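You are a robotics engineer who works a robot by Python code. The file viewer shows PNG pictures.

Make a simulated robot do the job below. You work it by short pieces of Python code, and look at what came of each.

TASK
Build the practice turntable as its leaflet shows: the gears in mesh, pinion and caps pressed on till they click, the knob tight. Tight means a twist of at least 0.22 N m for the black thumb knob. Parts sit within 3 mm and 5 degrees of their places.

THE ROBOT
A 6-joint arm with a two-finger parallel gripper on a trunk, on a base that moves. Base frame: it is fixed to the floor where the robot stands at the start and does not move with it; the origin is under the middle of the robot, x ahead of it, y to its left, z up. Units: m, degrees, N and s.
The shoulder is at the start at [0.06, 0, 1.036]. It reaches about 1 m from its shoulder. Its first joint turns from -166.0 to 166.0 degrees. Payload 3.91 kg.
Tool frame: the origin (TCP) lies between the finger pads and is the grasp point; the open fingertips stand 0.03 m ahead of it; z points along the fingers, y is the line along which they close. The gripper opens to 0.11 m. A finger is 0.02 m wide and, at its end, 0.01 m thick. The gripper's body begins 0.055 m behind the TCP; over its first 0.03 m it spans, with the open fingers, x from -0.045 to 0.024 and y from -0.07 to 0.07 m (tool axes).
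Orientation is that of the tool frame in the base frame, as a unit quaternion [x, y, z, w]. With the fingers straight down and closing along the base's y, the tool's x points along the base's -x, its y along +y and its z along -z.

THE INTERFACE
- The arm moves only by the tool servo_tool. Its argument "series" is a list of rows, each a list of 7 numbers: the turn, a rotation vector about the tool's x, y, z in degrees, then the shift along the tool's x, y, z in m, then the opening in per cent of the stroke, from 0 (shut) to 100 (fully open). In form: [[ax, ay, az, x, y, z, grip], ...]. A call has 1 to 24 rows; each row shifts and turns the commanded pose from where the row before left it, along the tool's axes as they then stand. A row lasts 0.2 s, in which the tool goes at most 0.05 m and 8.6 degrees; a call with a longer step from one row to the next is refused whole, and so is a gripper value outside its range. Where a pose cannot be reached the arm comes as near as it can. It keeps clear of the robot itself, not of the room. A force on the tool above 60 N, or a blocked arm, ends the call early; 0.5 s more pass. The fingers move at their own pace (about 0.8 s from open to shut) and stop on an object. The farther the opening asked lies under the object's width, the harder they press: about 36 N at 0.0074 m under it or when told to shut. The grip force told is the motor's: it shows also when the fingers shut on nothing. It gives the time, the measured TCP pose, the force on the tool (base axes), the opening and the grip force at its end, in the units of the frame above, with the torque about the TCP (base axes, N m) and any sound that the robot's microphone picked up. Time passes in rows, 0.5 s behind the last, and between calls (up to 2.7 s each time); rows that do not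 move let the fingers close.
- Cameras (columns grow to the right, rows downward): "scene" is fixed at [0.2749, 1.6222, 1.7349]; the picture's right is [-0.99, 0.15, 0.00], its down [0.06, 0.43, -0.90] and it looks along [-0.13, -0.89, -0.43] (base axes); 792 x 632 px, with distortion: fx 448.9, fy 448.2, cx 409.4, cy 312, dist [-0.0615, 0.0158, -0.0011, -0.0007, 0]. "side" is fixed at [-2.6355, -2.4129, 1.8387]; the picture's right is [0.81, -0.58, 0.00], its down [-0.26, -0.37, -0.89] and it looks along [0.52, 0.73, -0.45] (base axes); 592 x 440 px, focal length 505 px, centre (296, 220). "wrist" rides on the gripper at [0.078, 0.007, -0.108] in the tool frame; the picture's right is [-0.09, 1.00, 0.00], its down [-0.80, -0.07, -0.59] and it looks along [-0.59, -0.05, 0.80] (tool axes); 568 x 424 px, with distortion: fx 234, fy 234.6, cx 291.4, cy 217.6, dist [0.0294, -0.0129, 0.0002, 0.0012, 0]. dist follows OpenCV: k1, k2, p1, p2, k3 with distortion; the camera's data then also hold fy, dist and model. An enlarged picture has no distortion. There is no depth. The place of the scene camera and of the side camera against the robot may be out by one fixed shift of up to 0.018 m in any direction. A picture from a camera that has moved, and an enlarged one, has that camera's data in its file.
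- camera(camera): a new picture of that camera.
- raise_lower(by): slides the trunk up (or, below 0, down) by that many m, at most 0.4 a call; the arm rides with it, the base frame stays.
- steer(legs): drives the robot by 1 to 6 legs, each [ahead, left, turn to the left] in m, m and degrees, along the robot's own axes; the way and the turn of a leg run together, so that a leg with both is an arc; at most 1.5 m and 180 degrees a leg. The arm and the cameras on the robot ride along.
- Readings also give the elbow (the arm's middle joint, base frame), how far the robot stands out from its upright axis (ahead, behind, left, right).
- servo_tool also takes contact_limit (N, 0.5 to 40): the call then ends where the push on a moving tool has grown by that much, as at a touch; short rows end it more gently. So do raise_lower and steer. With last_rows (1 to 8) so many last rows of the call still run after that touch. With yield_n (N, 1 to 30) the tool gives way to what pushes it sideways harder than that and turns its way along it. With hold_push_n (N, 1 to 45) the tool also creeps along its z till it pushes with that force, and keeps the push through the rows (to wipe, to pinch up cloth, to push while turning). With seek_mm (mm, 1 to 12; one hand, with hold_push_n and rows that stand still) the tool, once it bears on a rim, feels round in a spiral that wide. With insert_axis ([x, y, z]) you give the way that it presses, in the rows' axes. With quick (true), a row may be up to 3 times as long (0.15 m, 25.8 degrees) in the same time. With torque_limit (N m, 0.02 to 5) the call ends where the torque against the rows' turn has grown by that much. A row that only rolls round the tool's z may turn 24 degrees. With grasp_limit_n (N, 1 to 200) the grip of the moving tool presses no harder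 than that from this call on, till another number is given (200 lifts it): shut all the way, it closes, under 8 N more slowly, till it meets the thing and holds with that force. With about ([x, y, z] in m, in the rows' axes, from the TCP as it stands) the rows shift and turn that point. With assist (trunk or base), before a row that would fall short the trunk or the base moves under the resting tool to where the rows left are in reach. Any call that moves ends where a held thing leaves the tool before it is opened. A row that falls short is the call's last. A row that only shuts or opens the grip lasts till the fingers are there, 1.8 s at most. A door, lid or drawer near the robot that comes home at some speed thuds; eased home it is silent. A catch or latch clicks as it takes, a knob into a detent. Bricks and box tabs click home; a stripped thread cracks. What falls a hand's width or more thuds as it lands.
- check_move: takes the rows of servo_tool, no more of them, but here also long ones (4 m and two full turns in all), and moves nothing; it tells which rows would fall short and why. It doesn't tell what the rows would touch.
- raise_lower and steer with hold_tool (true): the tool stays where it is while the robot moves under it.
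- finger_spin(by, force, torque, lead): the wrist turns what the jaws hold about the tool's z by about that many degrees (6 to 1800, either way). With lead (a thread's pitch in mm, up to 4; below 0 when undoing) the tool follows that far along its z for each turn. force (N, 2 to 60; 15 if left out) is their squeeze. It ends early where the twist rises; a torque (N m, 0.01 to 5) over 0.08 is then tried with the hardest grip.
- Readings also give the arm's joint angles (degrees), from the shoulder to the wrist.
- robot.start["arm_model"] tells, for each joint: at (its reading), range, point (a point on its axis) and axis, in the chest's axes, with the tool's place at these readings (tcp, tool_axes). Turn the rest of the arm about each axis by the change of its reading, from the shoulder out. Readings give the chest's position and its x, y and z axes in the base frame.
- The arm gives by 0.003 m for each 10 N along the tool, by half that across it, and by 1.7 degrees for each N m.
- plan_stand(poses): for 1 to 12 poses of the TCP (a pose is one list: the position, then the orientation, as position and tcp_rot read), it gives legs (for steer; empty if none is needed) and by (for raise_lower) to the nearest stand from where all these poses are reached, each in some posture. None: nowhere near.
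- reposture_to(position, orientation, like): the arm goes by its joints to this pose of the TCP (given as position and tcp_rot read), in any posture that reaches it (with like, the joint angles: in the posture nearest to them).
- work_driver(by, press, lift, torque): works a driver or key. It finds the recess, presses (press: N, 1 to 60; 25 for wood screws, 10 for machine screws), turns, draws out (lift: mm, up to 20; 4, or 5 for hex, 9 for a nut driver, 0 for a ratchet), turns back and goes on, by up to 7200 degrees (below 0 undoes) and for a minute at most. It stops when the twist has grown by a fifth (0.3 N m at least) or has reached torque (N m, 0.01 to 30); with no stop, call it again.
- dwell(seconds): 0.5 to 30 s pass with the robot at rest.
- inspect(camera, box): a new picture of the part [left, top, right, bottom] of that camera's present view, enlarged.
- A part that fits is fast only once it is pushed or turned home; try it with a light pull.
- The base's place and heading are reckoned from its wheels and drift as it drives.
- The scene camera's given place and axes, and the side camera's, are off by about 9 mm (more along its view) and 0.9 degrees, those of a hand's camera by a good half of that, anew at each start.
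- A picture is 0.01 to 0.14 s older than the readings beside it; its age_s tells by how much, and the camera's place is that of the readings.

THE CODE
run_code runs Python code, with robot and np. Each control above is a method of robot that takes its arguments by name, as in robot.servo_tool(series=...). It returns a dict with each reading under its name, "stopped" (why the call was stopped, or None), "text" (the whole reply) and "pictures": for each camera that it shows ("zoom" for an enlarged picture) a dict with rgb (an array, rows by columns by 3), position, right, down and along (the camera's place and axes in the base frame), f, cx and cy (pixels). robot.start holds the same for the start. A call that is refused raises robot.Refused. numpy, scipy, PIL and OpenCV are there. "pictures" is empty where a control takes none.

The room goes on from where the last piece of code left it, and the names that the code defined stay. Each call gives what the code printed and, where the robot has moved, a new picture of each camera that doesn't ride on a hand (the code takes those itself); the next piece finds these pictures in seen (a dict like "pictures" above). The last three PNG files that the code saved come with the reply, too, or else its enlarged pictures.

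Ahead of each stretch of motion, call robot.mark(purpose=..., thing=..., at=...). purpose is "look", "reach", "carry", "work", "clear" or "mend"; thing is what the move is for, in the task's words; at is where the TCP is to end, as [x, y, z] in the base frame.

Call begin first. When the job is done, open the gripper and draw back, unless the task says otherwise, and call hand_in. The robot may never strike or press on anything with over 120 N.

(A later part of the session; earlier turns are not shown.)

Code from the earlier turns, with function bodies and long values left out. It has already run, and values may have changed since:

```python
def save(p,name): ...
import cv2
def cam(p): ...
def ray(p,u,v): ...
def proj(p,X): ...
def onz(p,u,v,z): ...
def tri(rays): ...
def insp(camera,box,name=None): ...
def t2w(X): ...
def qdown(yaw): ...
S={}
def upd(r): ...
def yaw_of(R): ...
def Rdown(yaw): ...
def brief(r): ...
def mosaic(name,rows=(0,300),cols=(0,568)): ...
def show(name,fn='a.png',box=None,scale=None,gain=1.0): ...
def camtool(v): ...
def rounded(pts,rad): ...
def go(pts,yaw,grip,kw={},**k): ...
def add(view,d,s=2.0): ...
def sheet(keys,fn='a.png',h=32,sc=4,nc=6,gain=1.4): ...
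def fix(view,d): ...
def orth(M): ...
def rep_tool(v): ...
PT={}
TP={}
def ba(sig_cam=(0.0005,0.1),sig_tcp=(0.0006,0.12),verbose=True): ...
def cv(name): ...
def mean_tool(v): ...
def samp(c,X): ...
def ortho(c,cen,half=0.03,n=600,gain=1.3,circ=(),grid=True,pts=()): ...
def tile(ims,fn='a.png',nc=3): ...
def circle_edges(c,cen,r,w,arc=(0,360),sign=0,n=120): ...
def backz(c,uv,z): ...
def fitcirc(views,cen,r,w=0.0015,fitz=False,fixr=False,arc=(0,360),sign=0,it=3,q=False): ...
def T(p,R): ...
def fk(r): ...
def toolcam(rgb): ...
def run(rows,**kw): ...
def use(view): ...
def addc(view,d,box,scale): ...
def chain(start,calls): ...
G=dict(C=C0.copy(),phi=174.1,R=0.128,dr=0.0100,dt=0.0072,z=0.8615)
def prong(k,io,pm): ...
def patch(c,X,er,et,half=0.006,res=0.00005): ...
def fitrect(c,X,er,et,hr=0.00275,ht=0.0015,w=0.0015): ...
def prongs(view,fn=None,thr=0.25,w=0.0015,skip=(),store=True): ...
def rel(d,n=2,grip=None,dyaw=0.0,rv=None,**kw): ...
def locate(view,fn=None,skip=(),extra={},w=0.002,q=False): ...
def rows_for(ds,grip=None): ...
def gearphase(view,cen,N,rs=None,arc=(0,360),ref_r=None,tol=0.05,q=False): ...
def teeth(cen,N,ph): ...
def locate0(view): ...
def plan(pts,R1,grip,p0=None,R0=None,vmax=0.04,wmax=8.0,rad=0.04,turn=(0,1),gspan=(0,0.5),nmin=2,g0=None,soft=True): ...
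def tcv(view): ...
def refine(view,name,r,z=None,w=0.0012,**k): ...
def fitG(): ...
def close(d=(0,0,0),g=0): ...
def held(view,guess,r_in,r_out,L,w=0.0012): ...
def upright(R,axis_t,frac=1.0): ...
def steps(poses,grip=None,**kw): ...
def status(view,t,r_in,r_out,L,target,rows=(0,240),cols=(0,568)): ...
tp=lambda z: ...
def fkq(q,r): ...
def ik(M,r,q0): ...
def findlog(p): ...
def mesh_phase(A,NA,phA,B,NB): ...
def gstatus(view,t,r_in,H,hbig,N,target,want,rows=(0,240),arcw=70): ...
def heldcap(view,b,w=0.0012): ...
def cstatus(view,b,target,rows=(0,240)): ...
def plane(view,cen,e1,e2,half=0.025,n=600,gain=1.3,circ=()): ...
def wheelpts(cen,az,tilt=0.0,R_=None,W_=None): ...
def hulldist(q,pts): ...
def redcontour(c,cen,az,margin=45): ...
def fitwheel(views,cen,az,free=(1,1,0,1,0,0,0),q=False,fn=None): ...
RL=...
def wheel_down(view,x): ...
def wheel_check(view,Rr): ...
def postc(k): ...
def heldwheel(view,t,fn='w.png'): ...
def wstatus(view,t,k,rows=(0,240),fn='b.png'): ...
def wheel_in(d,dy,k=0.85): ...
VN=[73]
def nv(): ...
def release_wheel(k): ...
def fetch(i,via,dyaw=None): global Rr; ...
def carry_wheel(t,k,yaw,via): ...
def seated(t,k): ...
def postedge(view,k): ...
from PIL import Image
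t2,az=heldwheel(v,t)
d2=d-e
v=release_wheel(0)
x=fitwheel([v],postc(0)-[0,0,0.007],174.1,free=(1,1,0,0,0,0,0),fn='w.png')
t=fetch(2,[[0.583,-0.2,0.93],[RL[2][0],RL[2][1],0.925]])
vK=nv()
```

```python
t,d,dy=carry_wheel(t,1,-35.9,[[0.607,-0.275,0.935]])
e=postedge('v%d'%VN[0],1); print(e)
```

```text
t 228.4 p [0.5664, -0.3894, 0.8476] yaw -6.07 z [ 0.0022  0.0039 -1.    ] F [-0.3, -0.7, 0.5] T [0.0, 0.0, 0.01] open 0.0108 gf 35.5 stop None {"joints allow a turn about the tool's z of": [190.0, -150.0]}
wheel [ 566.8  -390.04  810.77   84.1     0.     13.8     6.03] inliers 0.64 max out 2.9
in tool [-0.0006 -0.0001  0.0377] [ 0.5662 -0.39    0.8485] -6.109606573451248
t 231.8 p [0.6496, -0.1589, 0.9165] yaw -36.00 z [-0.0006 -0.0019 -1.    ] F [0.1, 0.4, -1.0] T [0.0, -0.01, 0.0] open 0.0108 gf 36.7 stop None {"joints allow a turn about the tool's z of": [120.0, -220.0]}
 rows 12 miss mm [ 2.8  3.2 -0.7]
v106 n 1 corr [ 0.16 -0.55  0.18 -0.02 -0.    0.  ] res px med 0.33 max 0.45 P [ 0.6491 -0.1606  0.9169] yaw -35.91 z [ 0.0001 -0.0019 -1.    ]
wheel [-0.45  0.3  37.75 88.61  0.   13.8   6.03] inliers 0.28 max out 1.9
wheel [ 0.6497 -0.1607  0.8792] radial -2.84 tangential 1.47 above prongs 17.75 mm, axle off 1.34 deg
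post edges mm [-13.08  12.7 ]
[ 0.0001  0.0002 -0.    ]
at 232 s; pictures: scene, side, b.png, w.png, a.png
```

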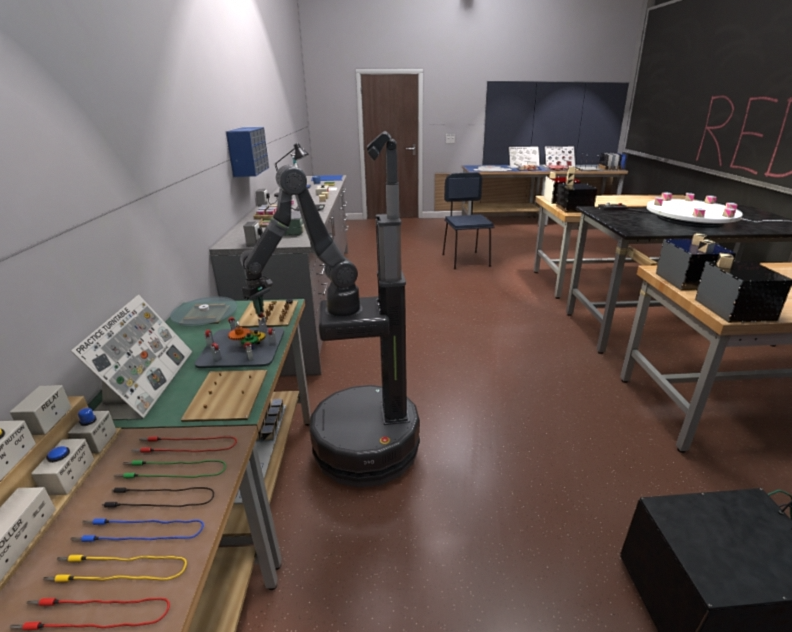

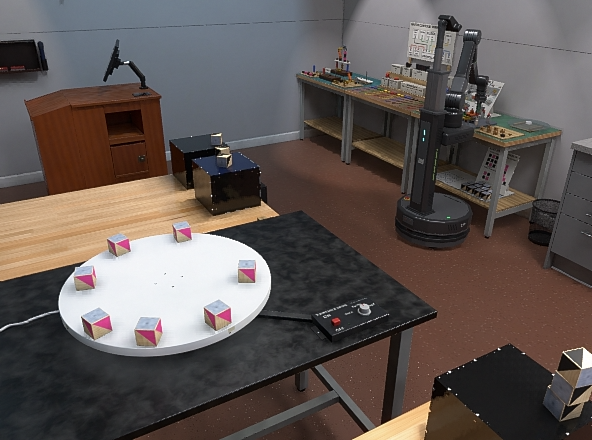

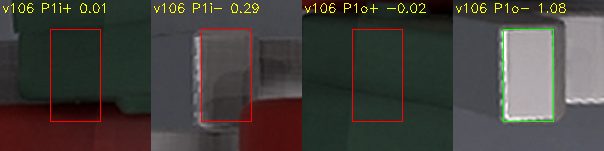

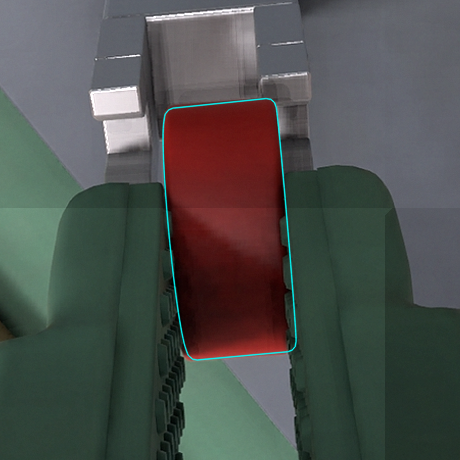

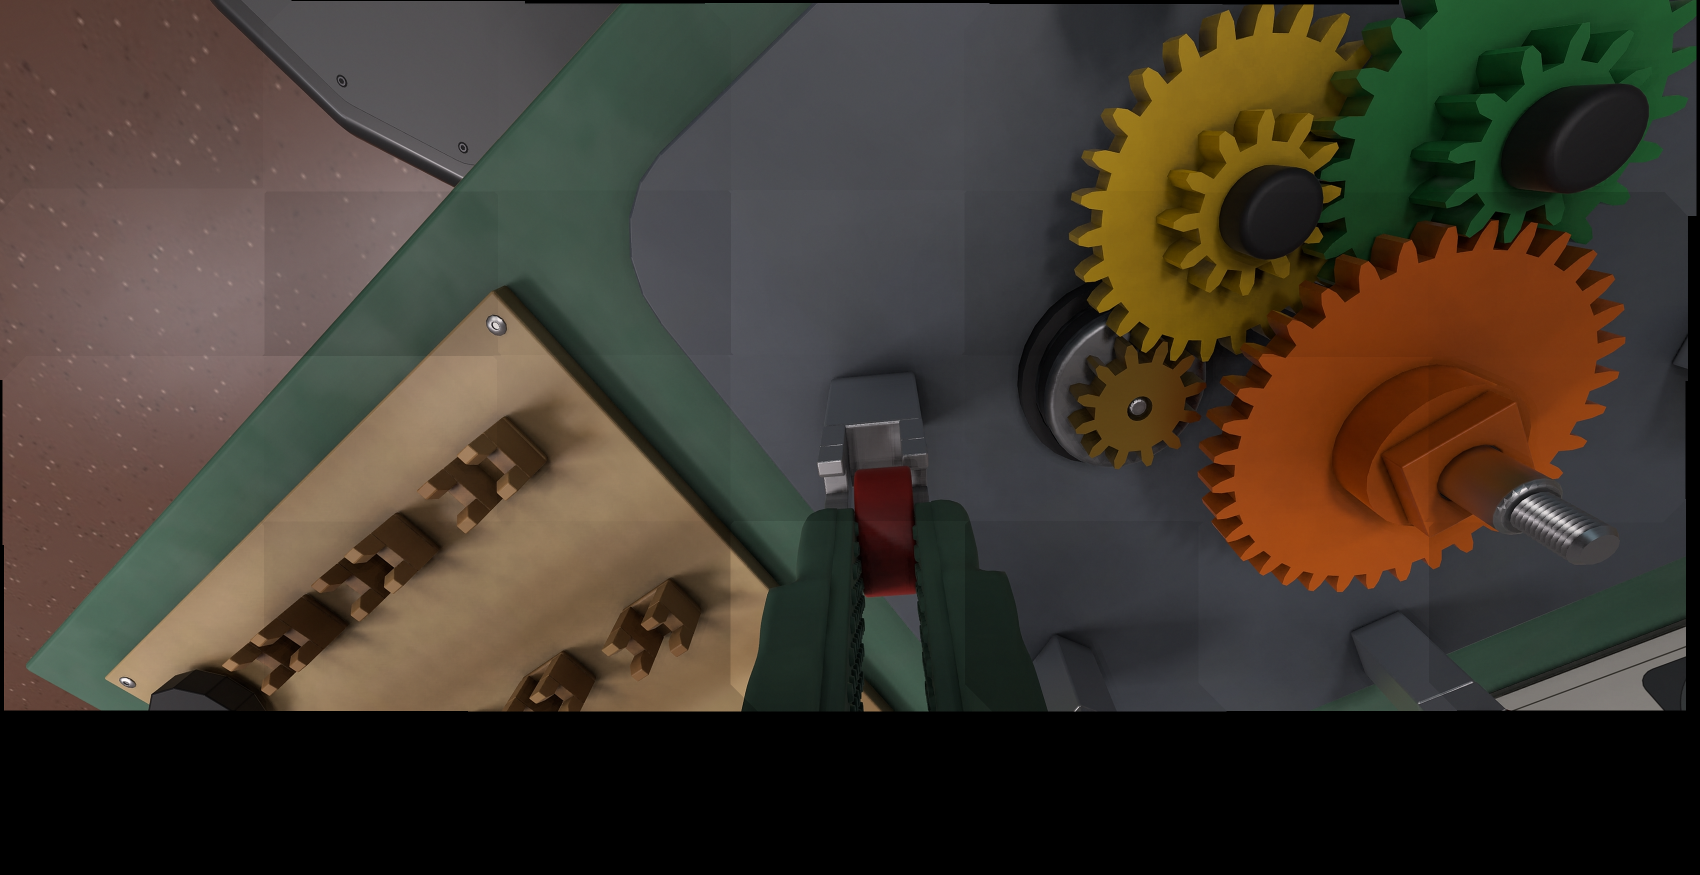

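```python
t=np.array([-0.0005,0.00005,0.0377]); P,R=TP['v106']; d=P+R@t-postc(1); d2=d-e; print(d2)
r=run(rows_for([[-0.9*d2[0],-0.9*d2[1],-0.0015]]),contact_limit=4)
v=nv(); mosaic(v,rows=(110,220),cols=(245,345)); locate0(v); e=postedge(v,1); P,R=TP[v]; d=P+R@t-postc(1); d2=d-e
a=np.radians(G['phi']+60); er=np.array([np.cos(a),np.sin(a),0]); et=np.array([-np.sin(a),np.cos(a),0]); print(d2,d2@er,d2@et)
show(v,'a.png',box=(1480,720,2080,1300),scale=0.8,gain=1.4)
```

```text
[0.0026 0.0011 0.0178]
t 232.4 p [0.6464, -0.1608, 0.9152] yaw -36.00 z [-0.0006 -0.0019 -1.    ] F [0.0, 0.2, 0.4] T [-0.03, -0.01, -0.01] open 0.0108 gf 36.1 stop None {"joints allow a turn about the tool's z of": [120.0, -220.0]}
post edges mm [-13.58  12.25]
[-0.0013 -0.0002  0.0163] 0.0008760308188145562 -0.0009257832024301592
at 232 s; pictures: scene, side, a.png
```

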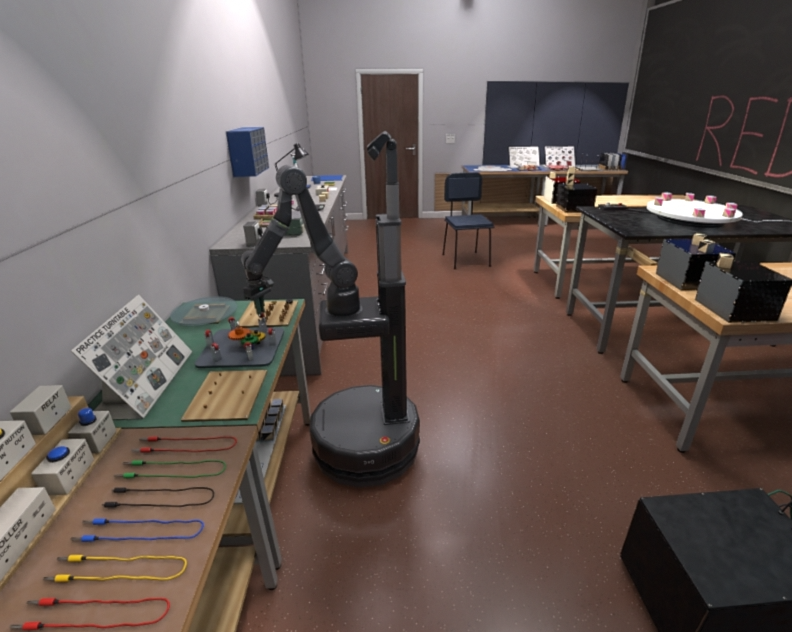

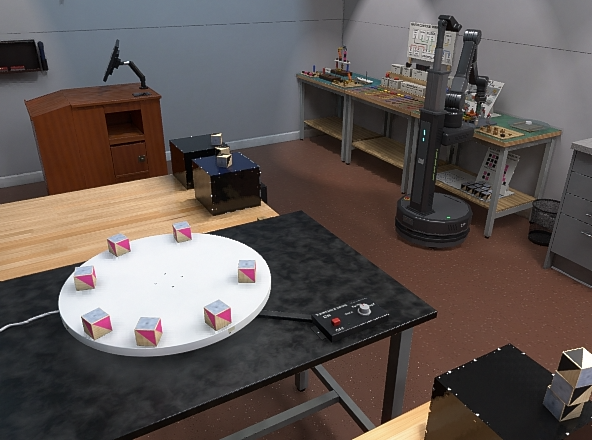

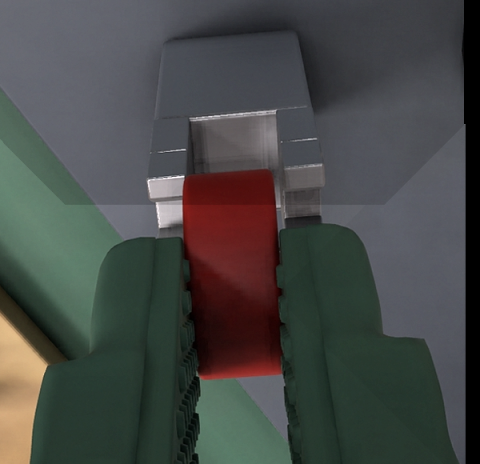

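```python
r=wheel_in(d2,0,k=0.7); dd=seated(t,1)
```

```text
t 234.3 p [0.6468, -0.162, 0.892] yaw -36.00 z [-0.0006 -0.0019 -1.    ] F [-0.1, 0.1, -0.2] T [0.0, 0.0, -0.03] open 0.0108 gf 35.7 stop None {"joints allow a turn about the tool's z of": [120.0, -220.0]}
wheel vs post mm [ 0.19 -0.46 -6.38]
at 234 s; pictures: scene, side, a.png
```

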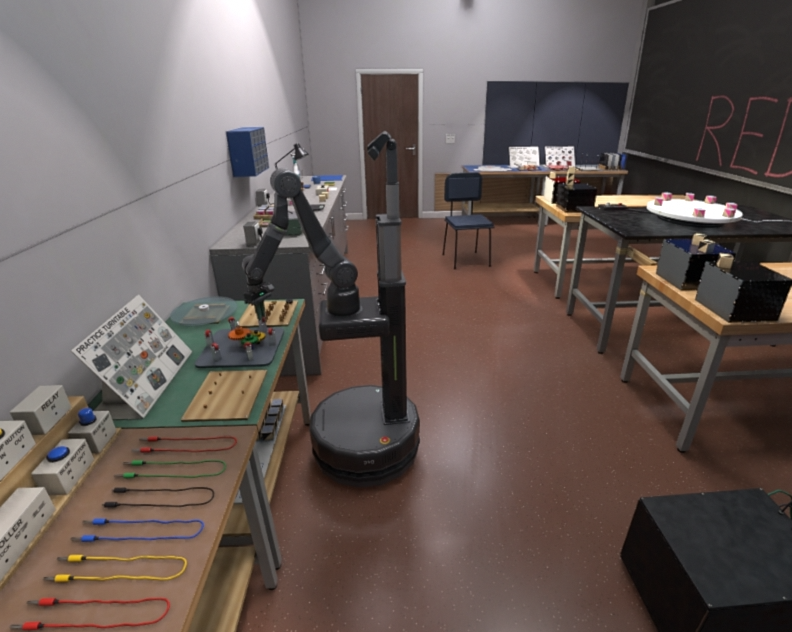

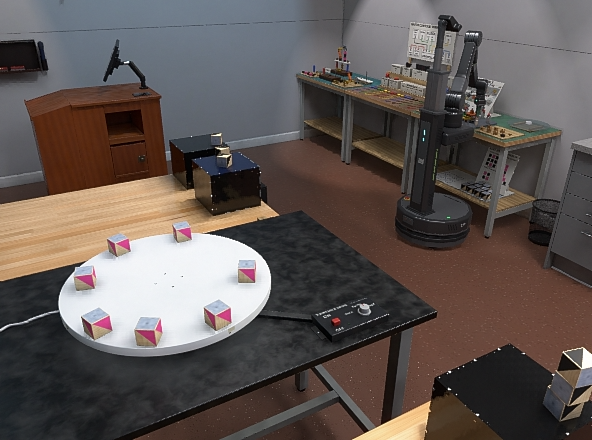

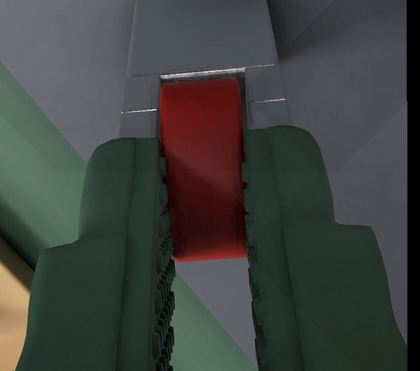

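```python
v=release_wheel(1)
x=fitwheel([v],postc(1)-[0,0,0.007],234.1,free=(1,1,0,0,0,0,0)); print(x[:3]/1000-postc(1))
p1=insp('scene',(160,285,250,345),'c.png'); p2=insp('side',(490,105,570,150),'d.png')
```

```text
t 235.2 p [0.6473, -0.1624, 0.8922] yaw -36.00 z [-0.0006 -0.0019 -1.    ] F [0.5, -0.2, 0.3] T [0.0, 0.03, 0.01] open 0.027 gf 0.1 stop None {'mean force': [-0.37, 0.15, 0.19], "joints allow a turn about the tool's z of": [120.0, -220.0]}
wheel [ 646.97 -163.44  854.44  234.1     0.     13.8     6.03] inliers 0.54 max out 0.4
[ 0.0002 -0.0013 -0.007 ]
at 235 s; pictures: scene, side, b.png, c.png, d.png
```

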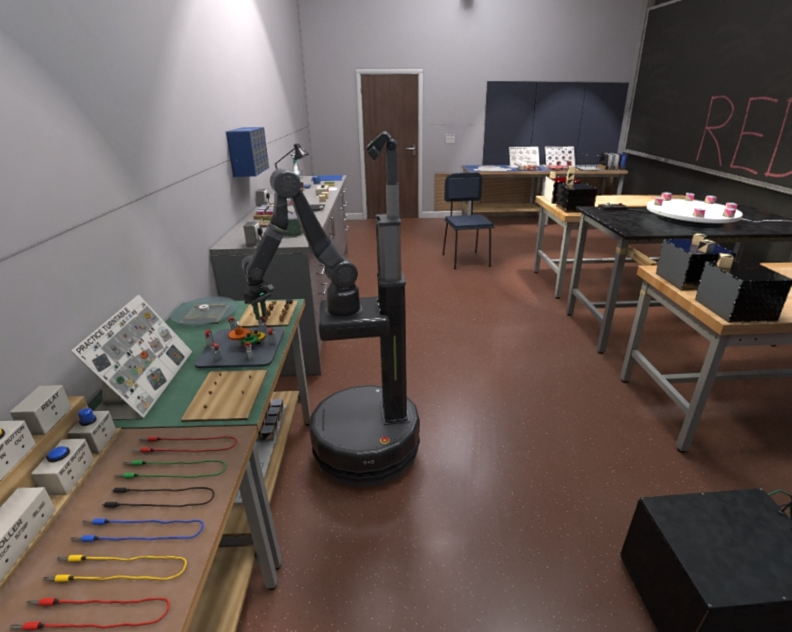

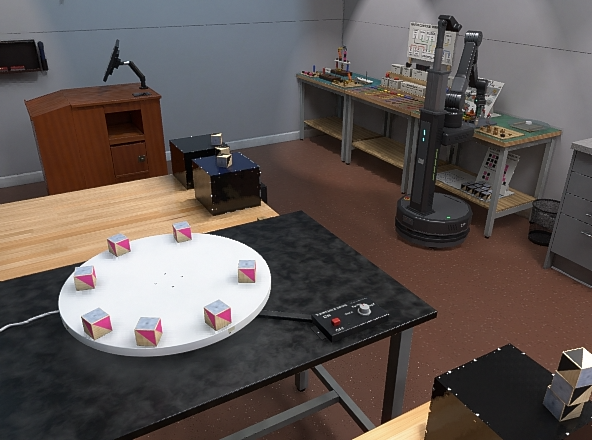

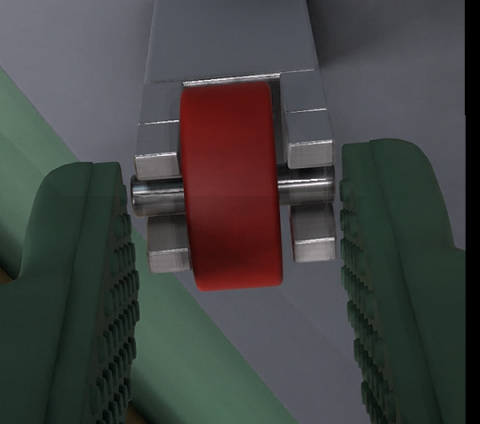

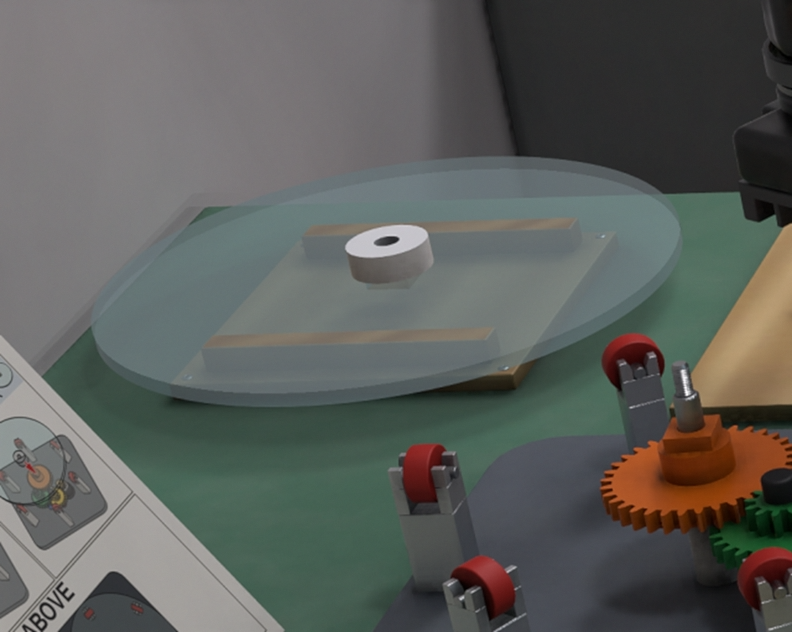

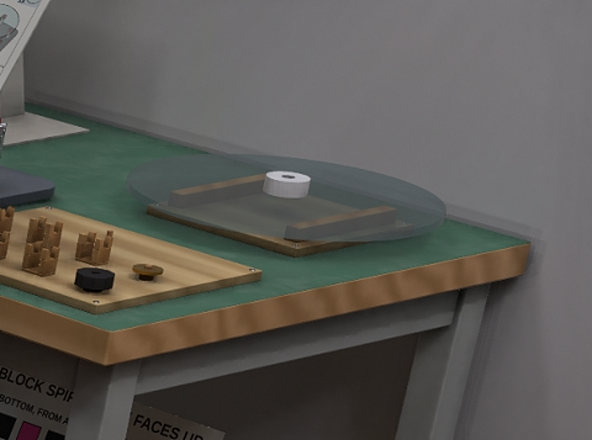

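```python
p1=insp('scene',(194,305,216,322),'c.png')
p3=insp('scene',(110,330,200,410),'d.png')
show('v55','a.png')
```

```text
at 235 s; pictures: c.png, d.png, a.png
```

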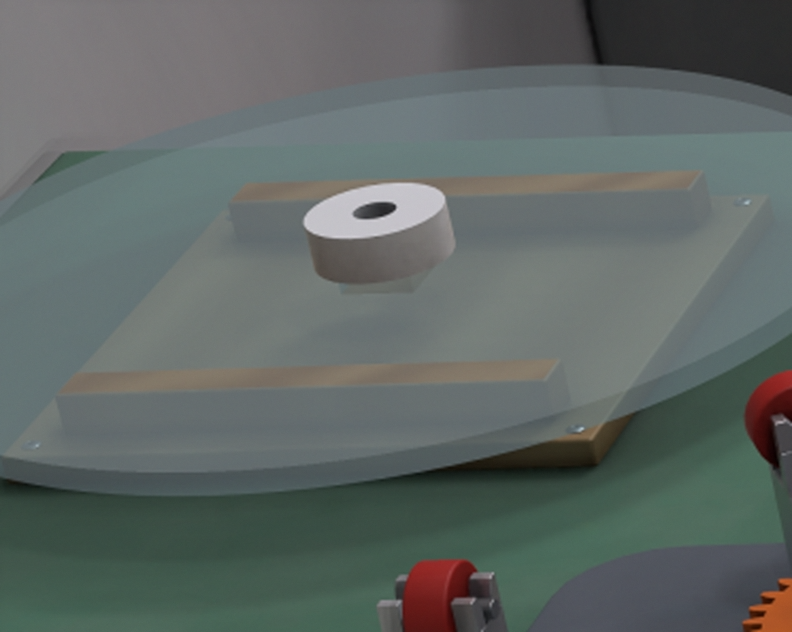

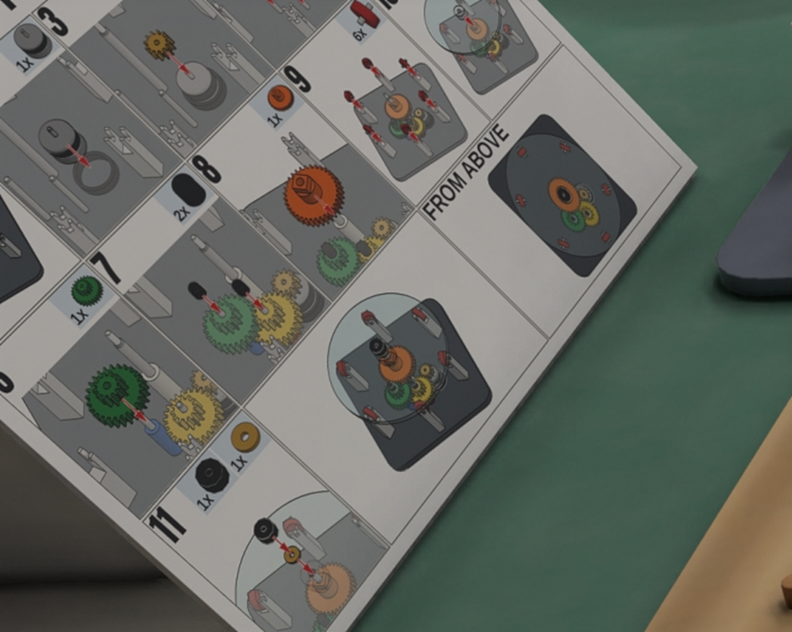

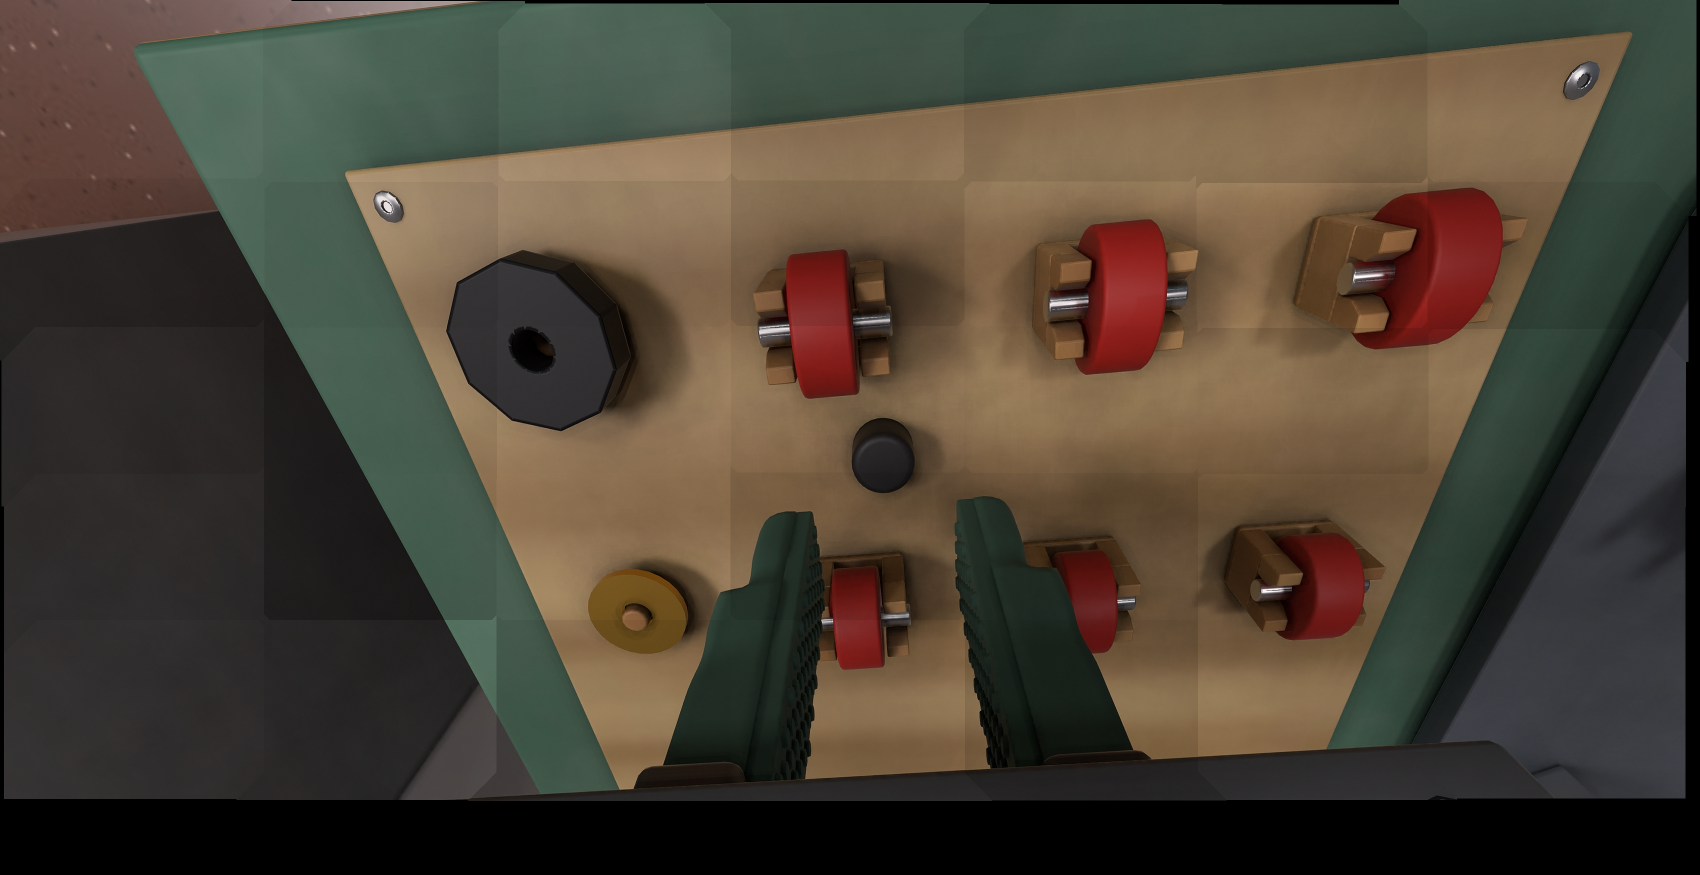

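```python
im=p1['rgb'][240:320,300:470].astype(float); lo,hi=np.percentile(im[45:],[1,99.5]); 
im2=np.clip((cv2.resize(im,None,fx=7,fy=7,interpolation=cv2.INTER_CUBIC)-85)*7,0,255).astype(np.uint8); Image.fromarray(im2).save('c.png')
def az2(p,a,b,z):
    A=onz(p,*a,z);B=onz(p,*b,z); d=B-A; return np.degrees(np.arctan2(d[1],d[0])),np.linalg.norm(d),A,B
print(az2(p1,(548,382),(58,397),0.806)); print(az2(p1,(697,192),(230,205),0.806))
print(az2(p1,(414,292),(340,293.5),0.806))
print(onz(p1,375,210,0.829))
print(az2(p1,(447,200),(303,222),0.829))
```

```text
(np.float64(-4.359853342022882), np.float64(0.15090294124972145), array([ 0.9035, -0.3517,  0.806 ]), array([ 1.054 , -0.3632,  0.806 ]))
(np.float64(-4.5063234369387075), np.float64(0.15313328512539232), array([ 0.8888, -0.4944,  0.806 ]), array([ 1.0415, -0.5065,  0.806 ]))
(np.float64(-5.664477651133398), np.float64(0.02369100158779336), array([ 0.9628, -0.4269,  0.806 ]), array([ 0.9863, -0.4293,  0.806 ]))
[ 0.9745 -0.4428  0.829 ]
(np.float64(14.646596777106616), np.float64(0.043384200521392816), array([ 0.9532, -0.4475,  0.829 ]), array([ 0.9952, -0.4365,  0.829 ]))
at 235 s; pictures: c.png
```

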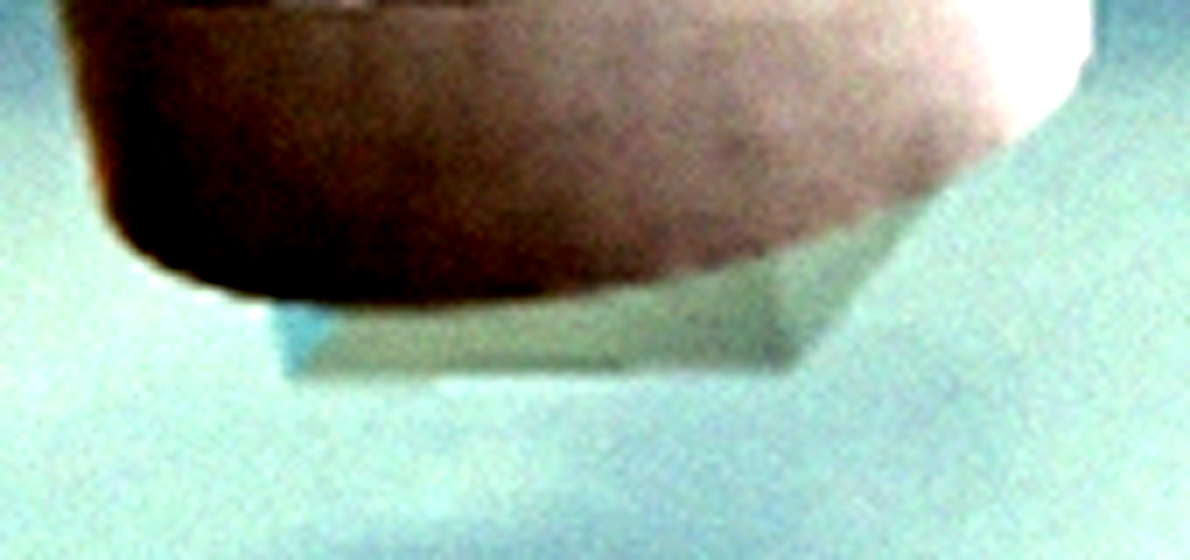

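```python
def sq(cen,h,az):
    a=np.radians(az); e1=np.array([np.cos(a),np.sin(a)]); e2=np.array([-np.sin(a),np.cos(a)])
    return [tuple(np.array(cen[:2])+h*(s1*e1+s2*e2)) for s1,s2 in ((1,1),(1,-1),(-1,-1),(-1,1))]
Cc=np.array([0.7215,-0.0584,0.8765])
tile([ortho(v,Cc,half=0.02,n=500,gain=1.5,pts=sq(Cc,0.01075,-1.1),grid=False) for v in ('v92','v98','v106')],'a.png',nc=3)
ps=robot.camera(camera='scene')['pictures']['scene']; pd=robot.camera(camera='side')['pictures']['side']
print('leaflet lower right', onz(ps,192,352,0.795), 'lower left',onz(ps,143,418,0.795))
p4=insp('side',(440,70,530,140),'c.png')
```

```text
leaflet lower right [ 0.9306 -0.0601  0.795 ] lower left [0.9727 0.3617 0.795 ]
at 235 s; pictures: a.png, c.png
```

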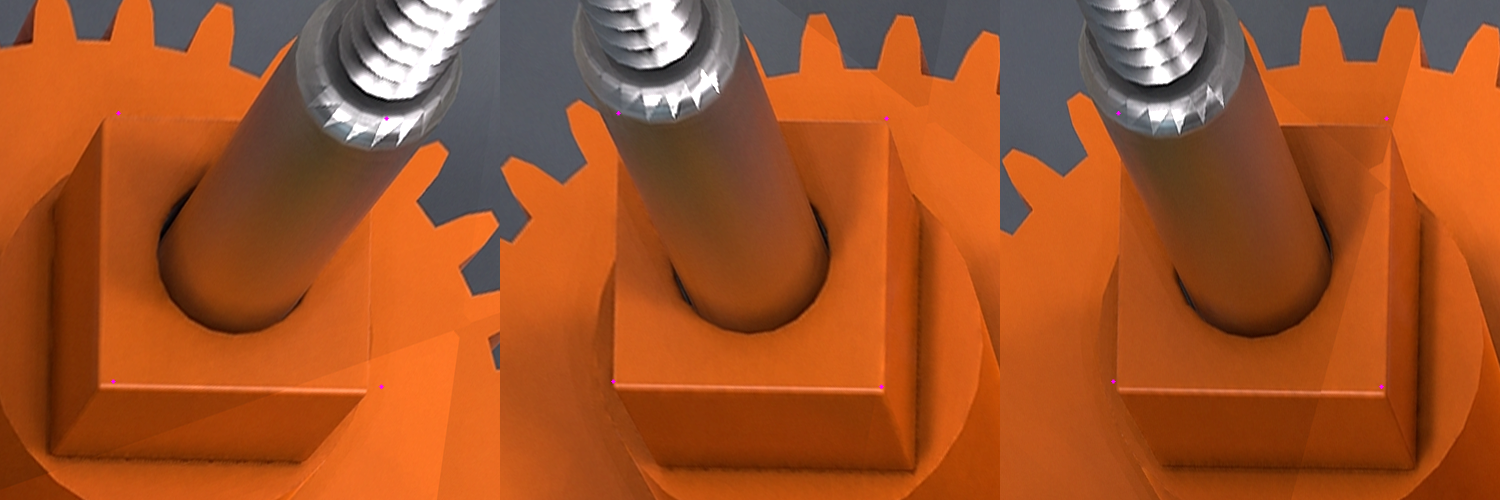

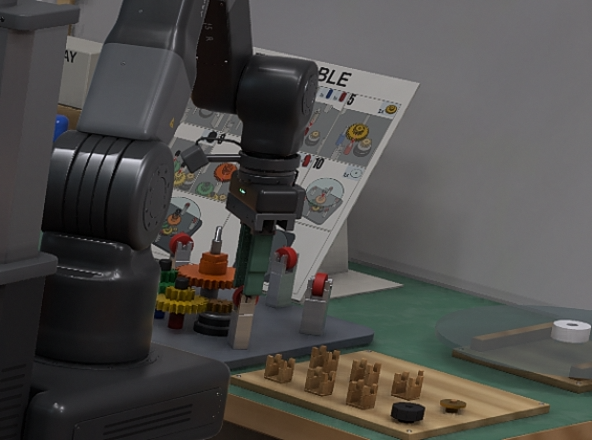

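```python
H=PT['platter'].copy(); p=S['p']
robot.mark(purpose='reach',thing='platter',at=[H[0],H[1],0.8475])
r=go([[p[0],p[1],0.935],[H[0],H[1],0.925],[H[0],H[1],0.872]],-5.9,52,rad=0.03,turn=(0.12,0.85),gspan=(0.2,0.9))
vH=nv(); mosaic(vH,rows=(0,300)); locate0(vH); show(vH,'a.png'); print(vH)
```

```text
t 238.7 p [0.9526, -0.4022, 0.8705] yaw -5.96 z [-0.0058  0.0043 -1.    ] F [0.0, -0.6, 0.2] T [-0.02, 0.02, 0.01] open 0.0567 gf 0.0 stop None {"joints allow a turn about the tool's z of": [170.0, -160.0]}
 rows 15 miss mm [ 0.2  0.9 -1.5]
v110
at 239 s; pictures: scene, side, a.png
```

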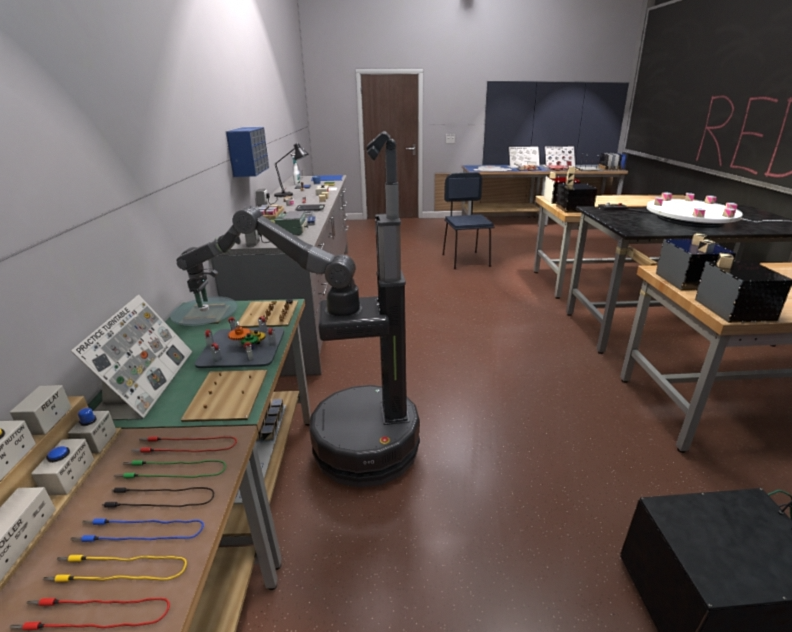

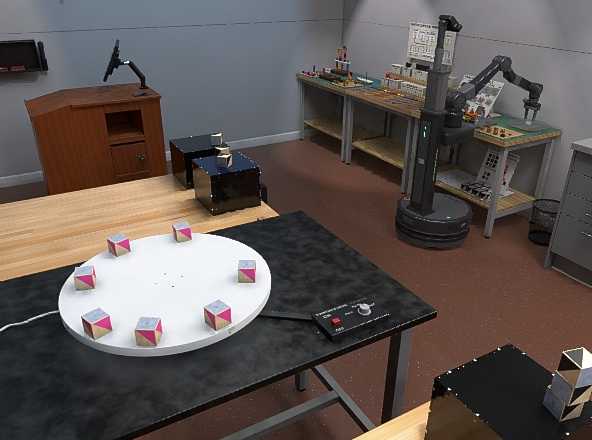

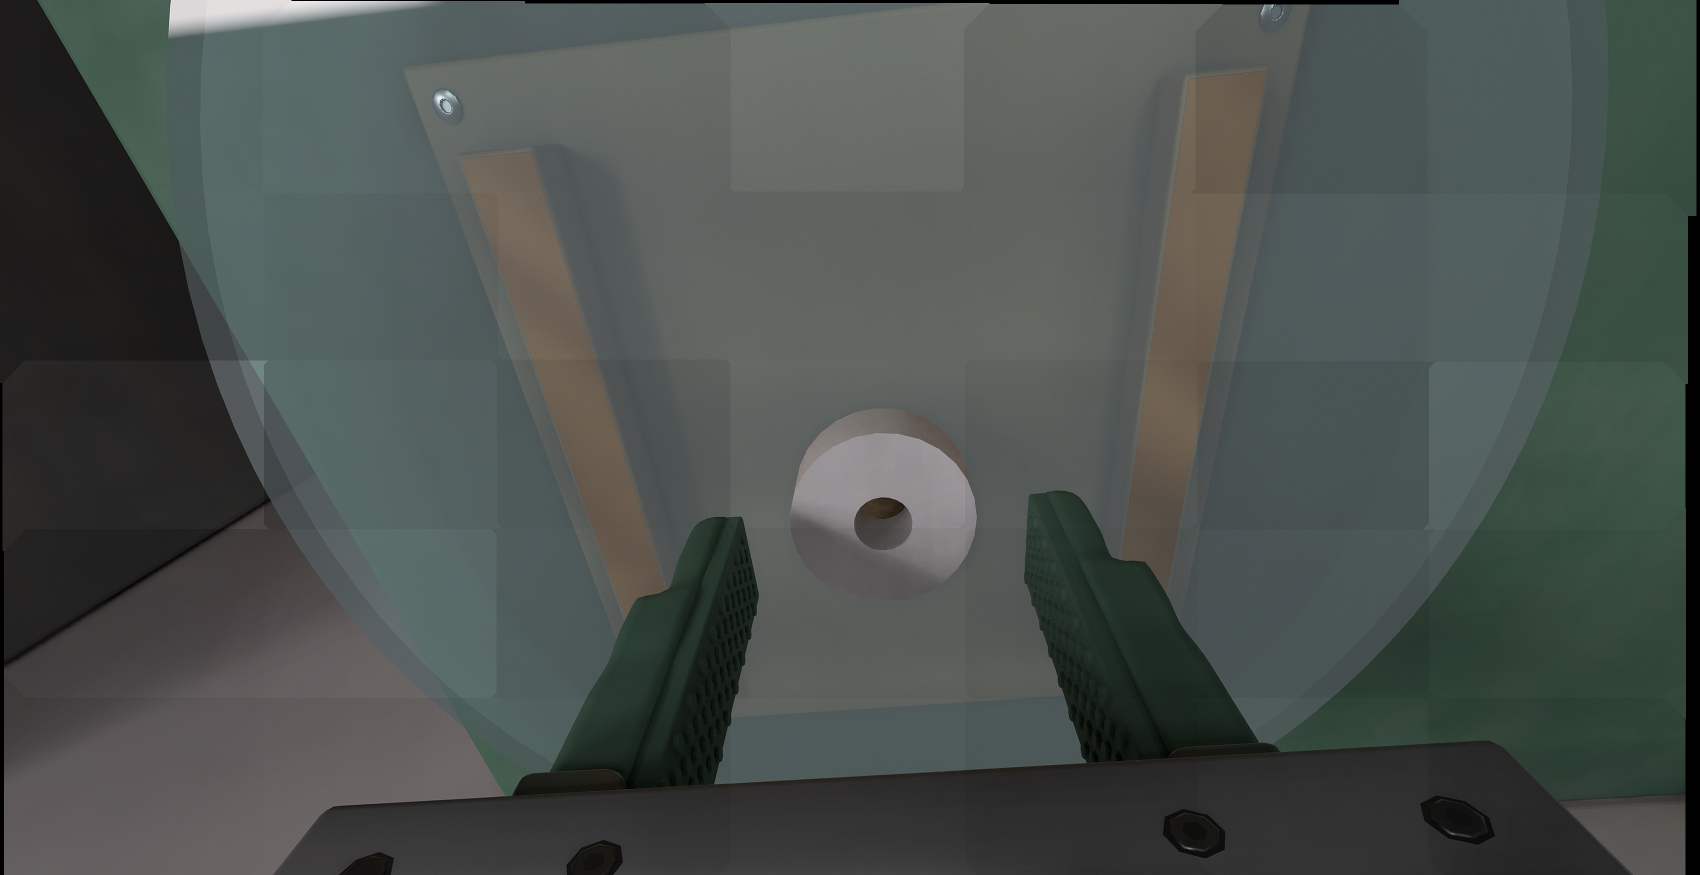

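```python
c=cv(vH)
X=onz(c,883*2,523*2,0.829); print(X)
xh=fitcirc(vH,X,0.0063,w=0.001)
xo=fitcirc(vH,X,0.020,w=0.0015,arc=(70,290))
# foot of the hub
for z in (0.813,0.815,0.817):
    xf=fitcirc(vH,[xo[0],xo[1],z],xo[3],w=0.002,arc=(120,230),fixr=True)
for z in (0.815,): 
    xd=fitcirc(vH,[xo[0],xo[1],z],0.15,w=0.004,arc=(40,120)); xd=fitcirc(vH,[xo[0],xo[1],z],0.15,w=0.004,arc=(230,290))
print(onz(c,1273*2,13*2,0.7908),PT['sP1'],TP[vH])
im=ortho(vH,[xo[0],xo[1],0.829],half=0.03,circ=[(xh[0],xh[1],xh[3]),(xo[0],xo[1],xo[3])],gain=1.4)
im2=ortho(vH,[xo[0],xo[1],0.807],half=0.03,gain=1.0,grid=False,pts=sq([xo[0],xo[1]],0.01175,-5.9)); im2=np.clip((im2.astype(float)-80)*5,0,255).astype(np.uint8)
tile([im,im2],'a.png')
```

```text
[ 0.9522 -0.4034  0.829 ]
circle [ 0.9525 -0.4034  0.829 ] r mm 6.55 med res 0.004 n 120
circle [ 0.9525 -0.4034  0.829 ] r mm 20.89 med res 0.041 n 108
circle [ 0.9525 -0.4034  0.813 ] r mm 20.89 med res 0.022 n 120
circle [ 0.9519 -0.4033  0.815 ] r mm 20.89 med res 0.026 n 120
circle [ 0.9513 -0.4032  0.817 ] r mm 20.89 med res 0.063 n 120
circle [ 0.9512 -0.4031  0.815 ] r mm 147.91 med res 0.037 n 109
circle [ 0.951  -0.4032  0.815 ] r mm 147.66 med res 0.036 n 105
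[ 0.8783 -0.313   0.7908] [ 0.8784 -0.3121  0.7907] (array([ 0.9526, -0.4028,  0.8704]), array([[-0.9947,  0.1031, -0.0044],
       [ 0.1031,  0.9947,  0.0031],
       [ 0.0046,  0.0026, -1.    ]]))
at 239 s; pictures: a.png
```

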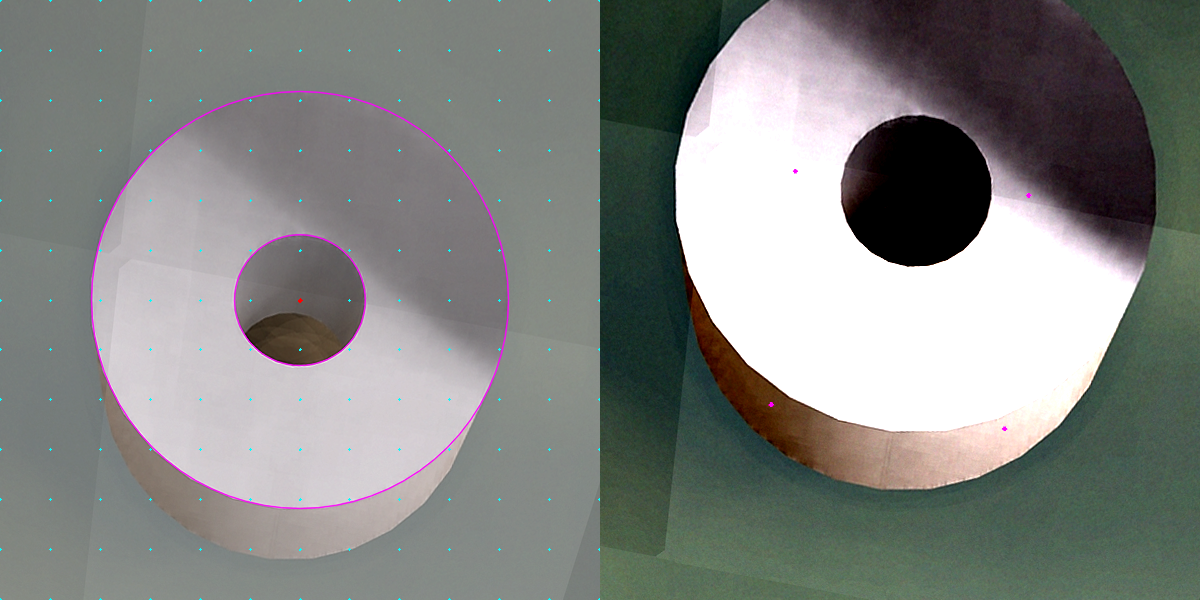

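```python
Hb=np.array([xo[0],xo[1],0.829]); d=np.array([Hb[0],Hb[1],0.8452])-TP[vH][0]; print(d)
r=run(rows_for([[d[0]*0.8,d[1]*0.8,d[2]*0.35],[0,0,d[2]*0.35],[0,0,d[2]*0.22],[0,0,d[2]*0.08]]),contact_limit=5)
def hubcheck(v):
    mosaic(v,rows=(125,245),cols=(225,365)); locate0(v); P,R=TP[v]
    x=fitcirc(v,Hb,0.00655,w=0.002); th=R.T@(x[:3]-P); print('hub top in tool',th,P,R[:,2]); show(v,'a.png',box=(1330,780,2250,1450),scale=0.8,gain=1.3); return th
v=nv(); th=hubcheck(v)
```

```text
[-0.     -0.0006 -0.0252]
t 241.0 p [0.9521, -0.4021, 0.8455] yaw -5.96 z [-0.0058  0.0043 -1.    ] F [0.8, 0.1, -0.4] T [0.01, 0.0, -0.01] open 0.0567 gf 0.0 stop None {"joints allow a turn about the tool's z of": [170.0, -160.0]}
circle [ 0.9523 -0.4039  0.829 ] r mm 6.53 med res 0.019 n 120
hub top in tool [-0.0005 -0.0009  0.0174] [ 0.952  -0.4031  0.8464] [-0.0045  0.0032 -1.    ]
at 241 s; pictures: scene, side, a.png
```

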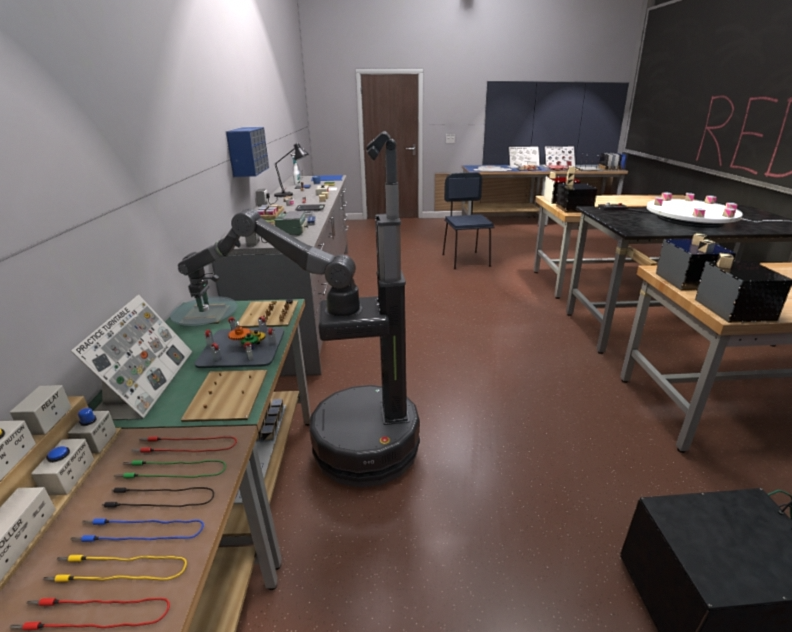

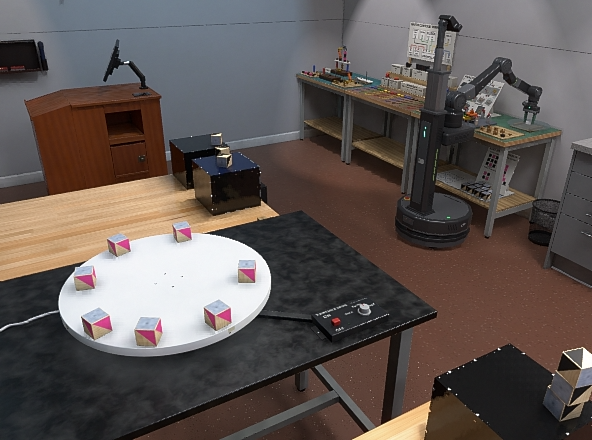

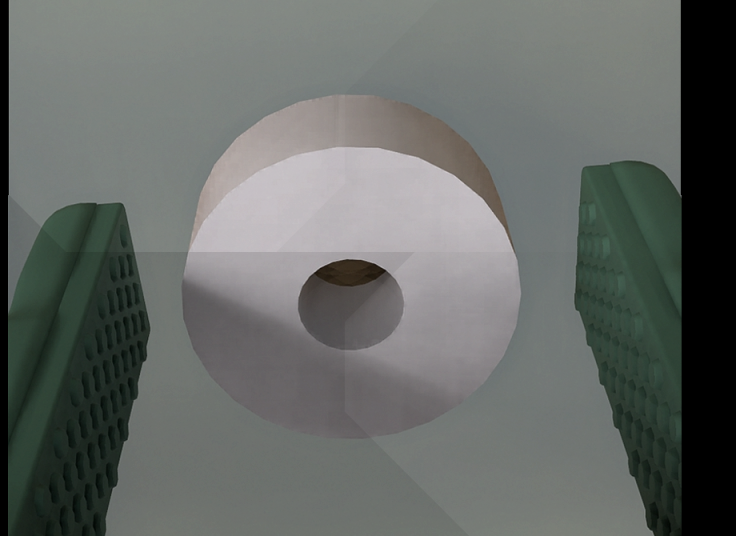

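```python
r=close((-0.0003,-0.0006,0.0013)); assert 0.037<r['opening']<0.043
v=nv(); th0=hubcheck(v); vG=v
robot.mark(purpose='carry',thing='platter',at=[0.7215,-0.0584,0.909])
r=run(rows_for([[0,0,0.002],[0,0,0.004],[0,0,0.007],[0,0,0.007],[0,0,0.005]]))
vL=nv(); mosaic(vL,rows=(0,300)); locate0(vL); show(vL,'b.png')
```

```text
t 242.2 p [0.9524, -0.4011, 0.8454] yaw -6.07 z [ 0.  0. -1.] F [-0.7, 1.2, 0.5] T [-0.03, -0.02, 0.0] open 0.0416 gf 35.8 stop None {"joints allow a turn about the tool's z of": [170.0, -160.0]}
circle [ 0.9527 -0.4026  0.829 ] r mm 6.56 med res 0.022 n 119
hub top in tool [-0.0005  0.      0.0167] [ 0.9522 -0.4025  0.8457] [ 0.0003  0.0007 -1.    ]
t 243.5 p [0.9514, -0.4019, 0.8699] yaw -5.96 z [-0.0039  0.0022 -1.    ] F [0.6, 0.5, -6.1] T [0.0, -0.01, 0.01] open 0.0416 gf 35.9 stop None {"joints allow a turn about the tool's z of": [170.0, -160.0]}
at 244 s; pictures: scene, side, a.png, b.png
```

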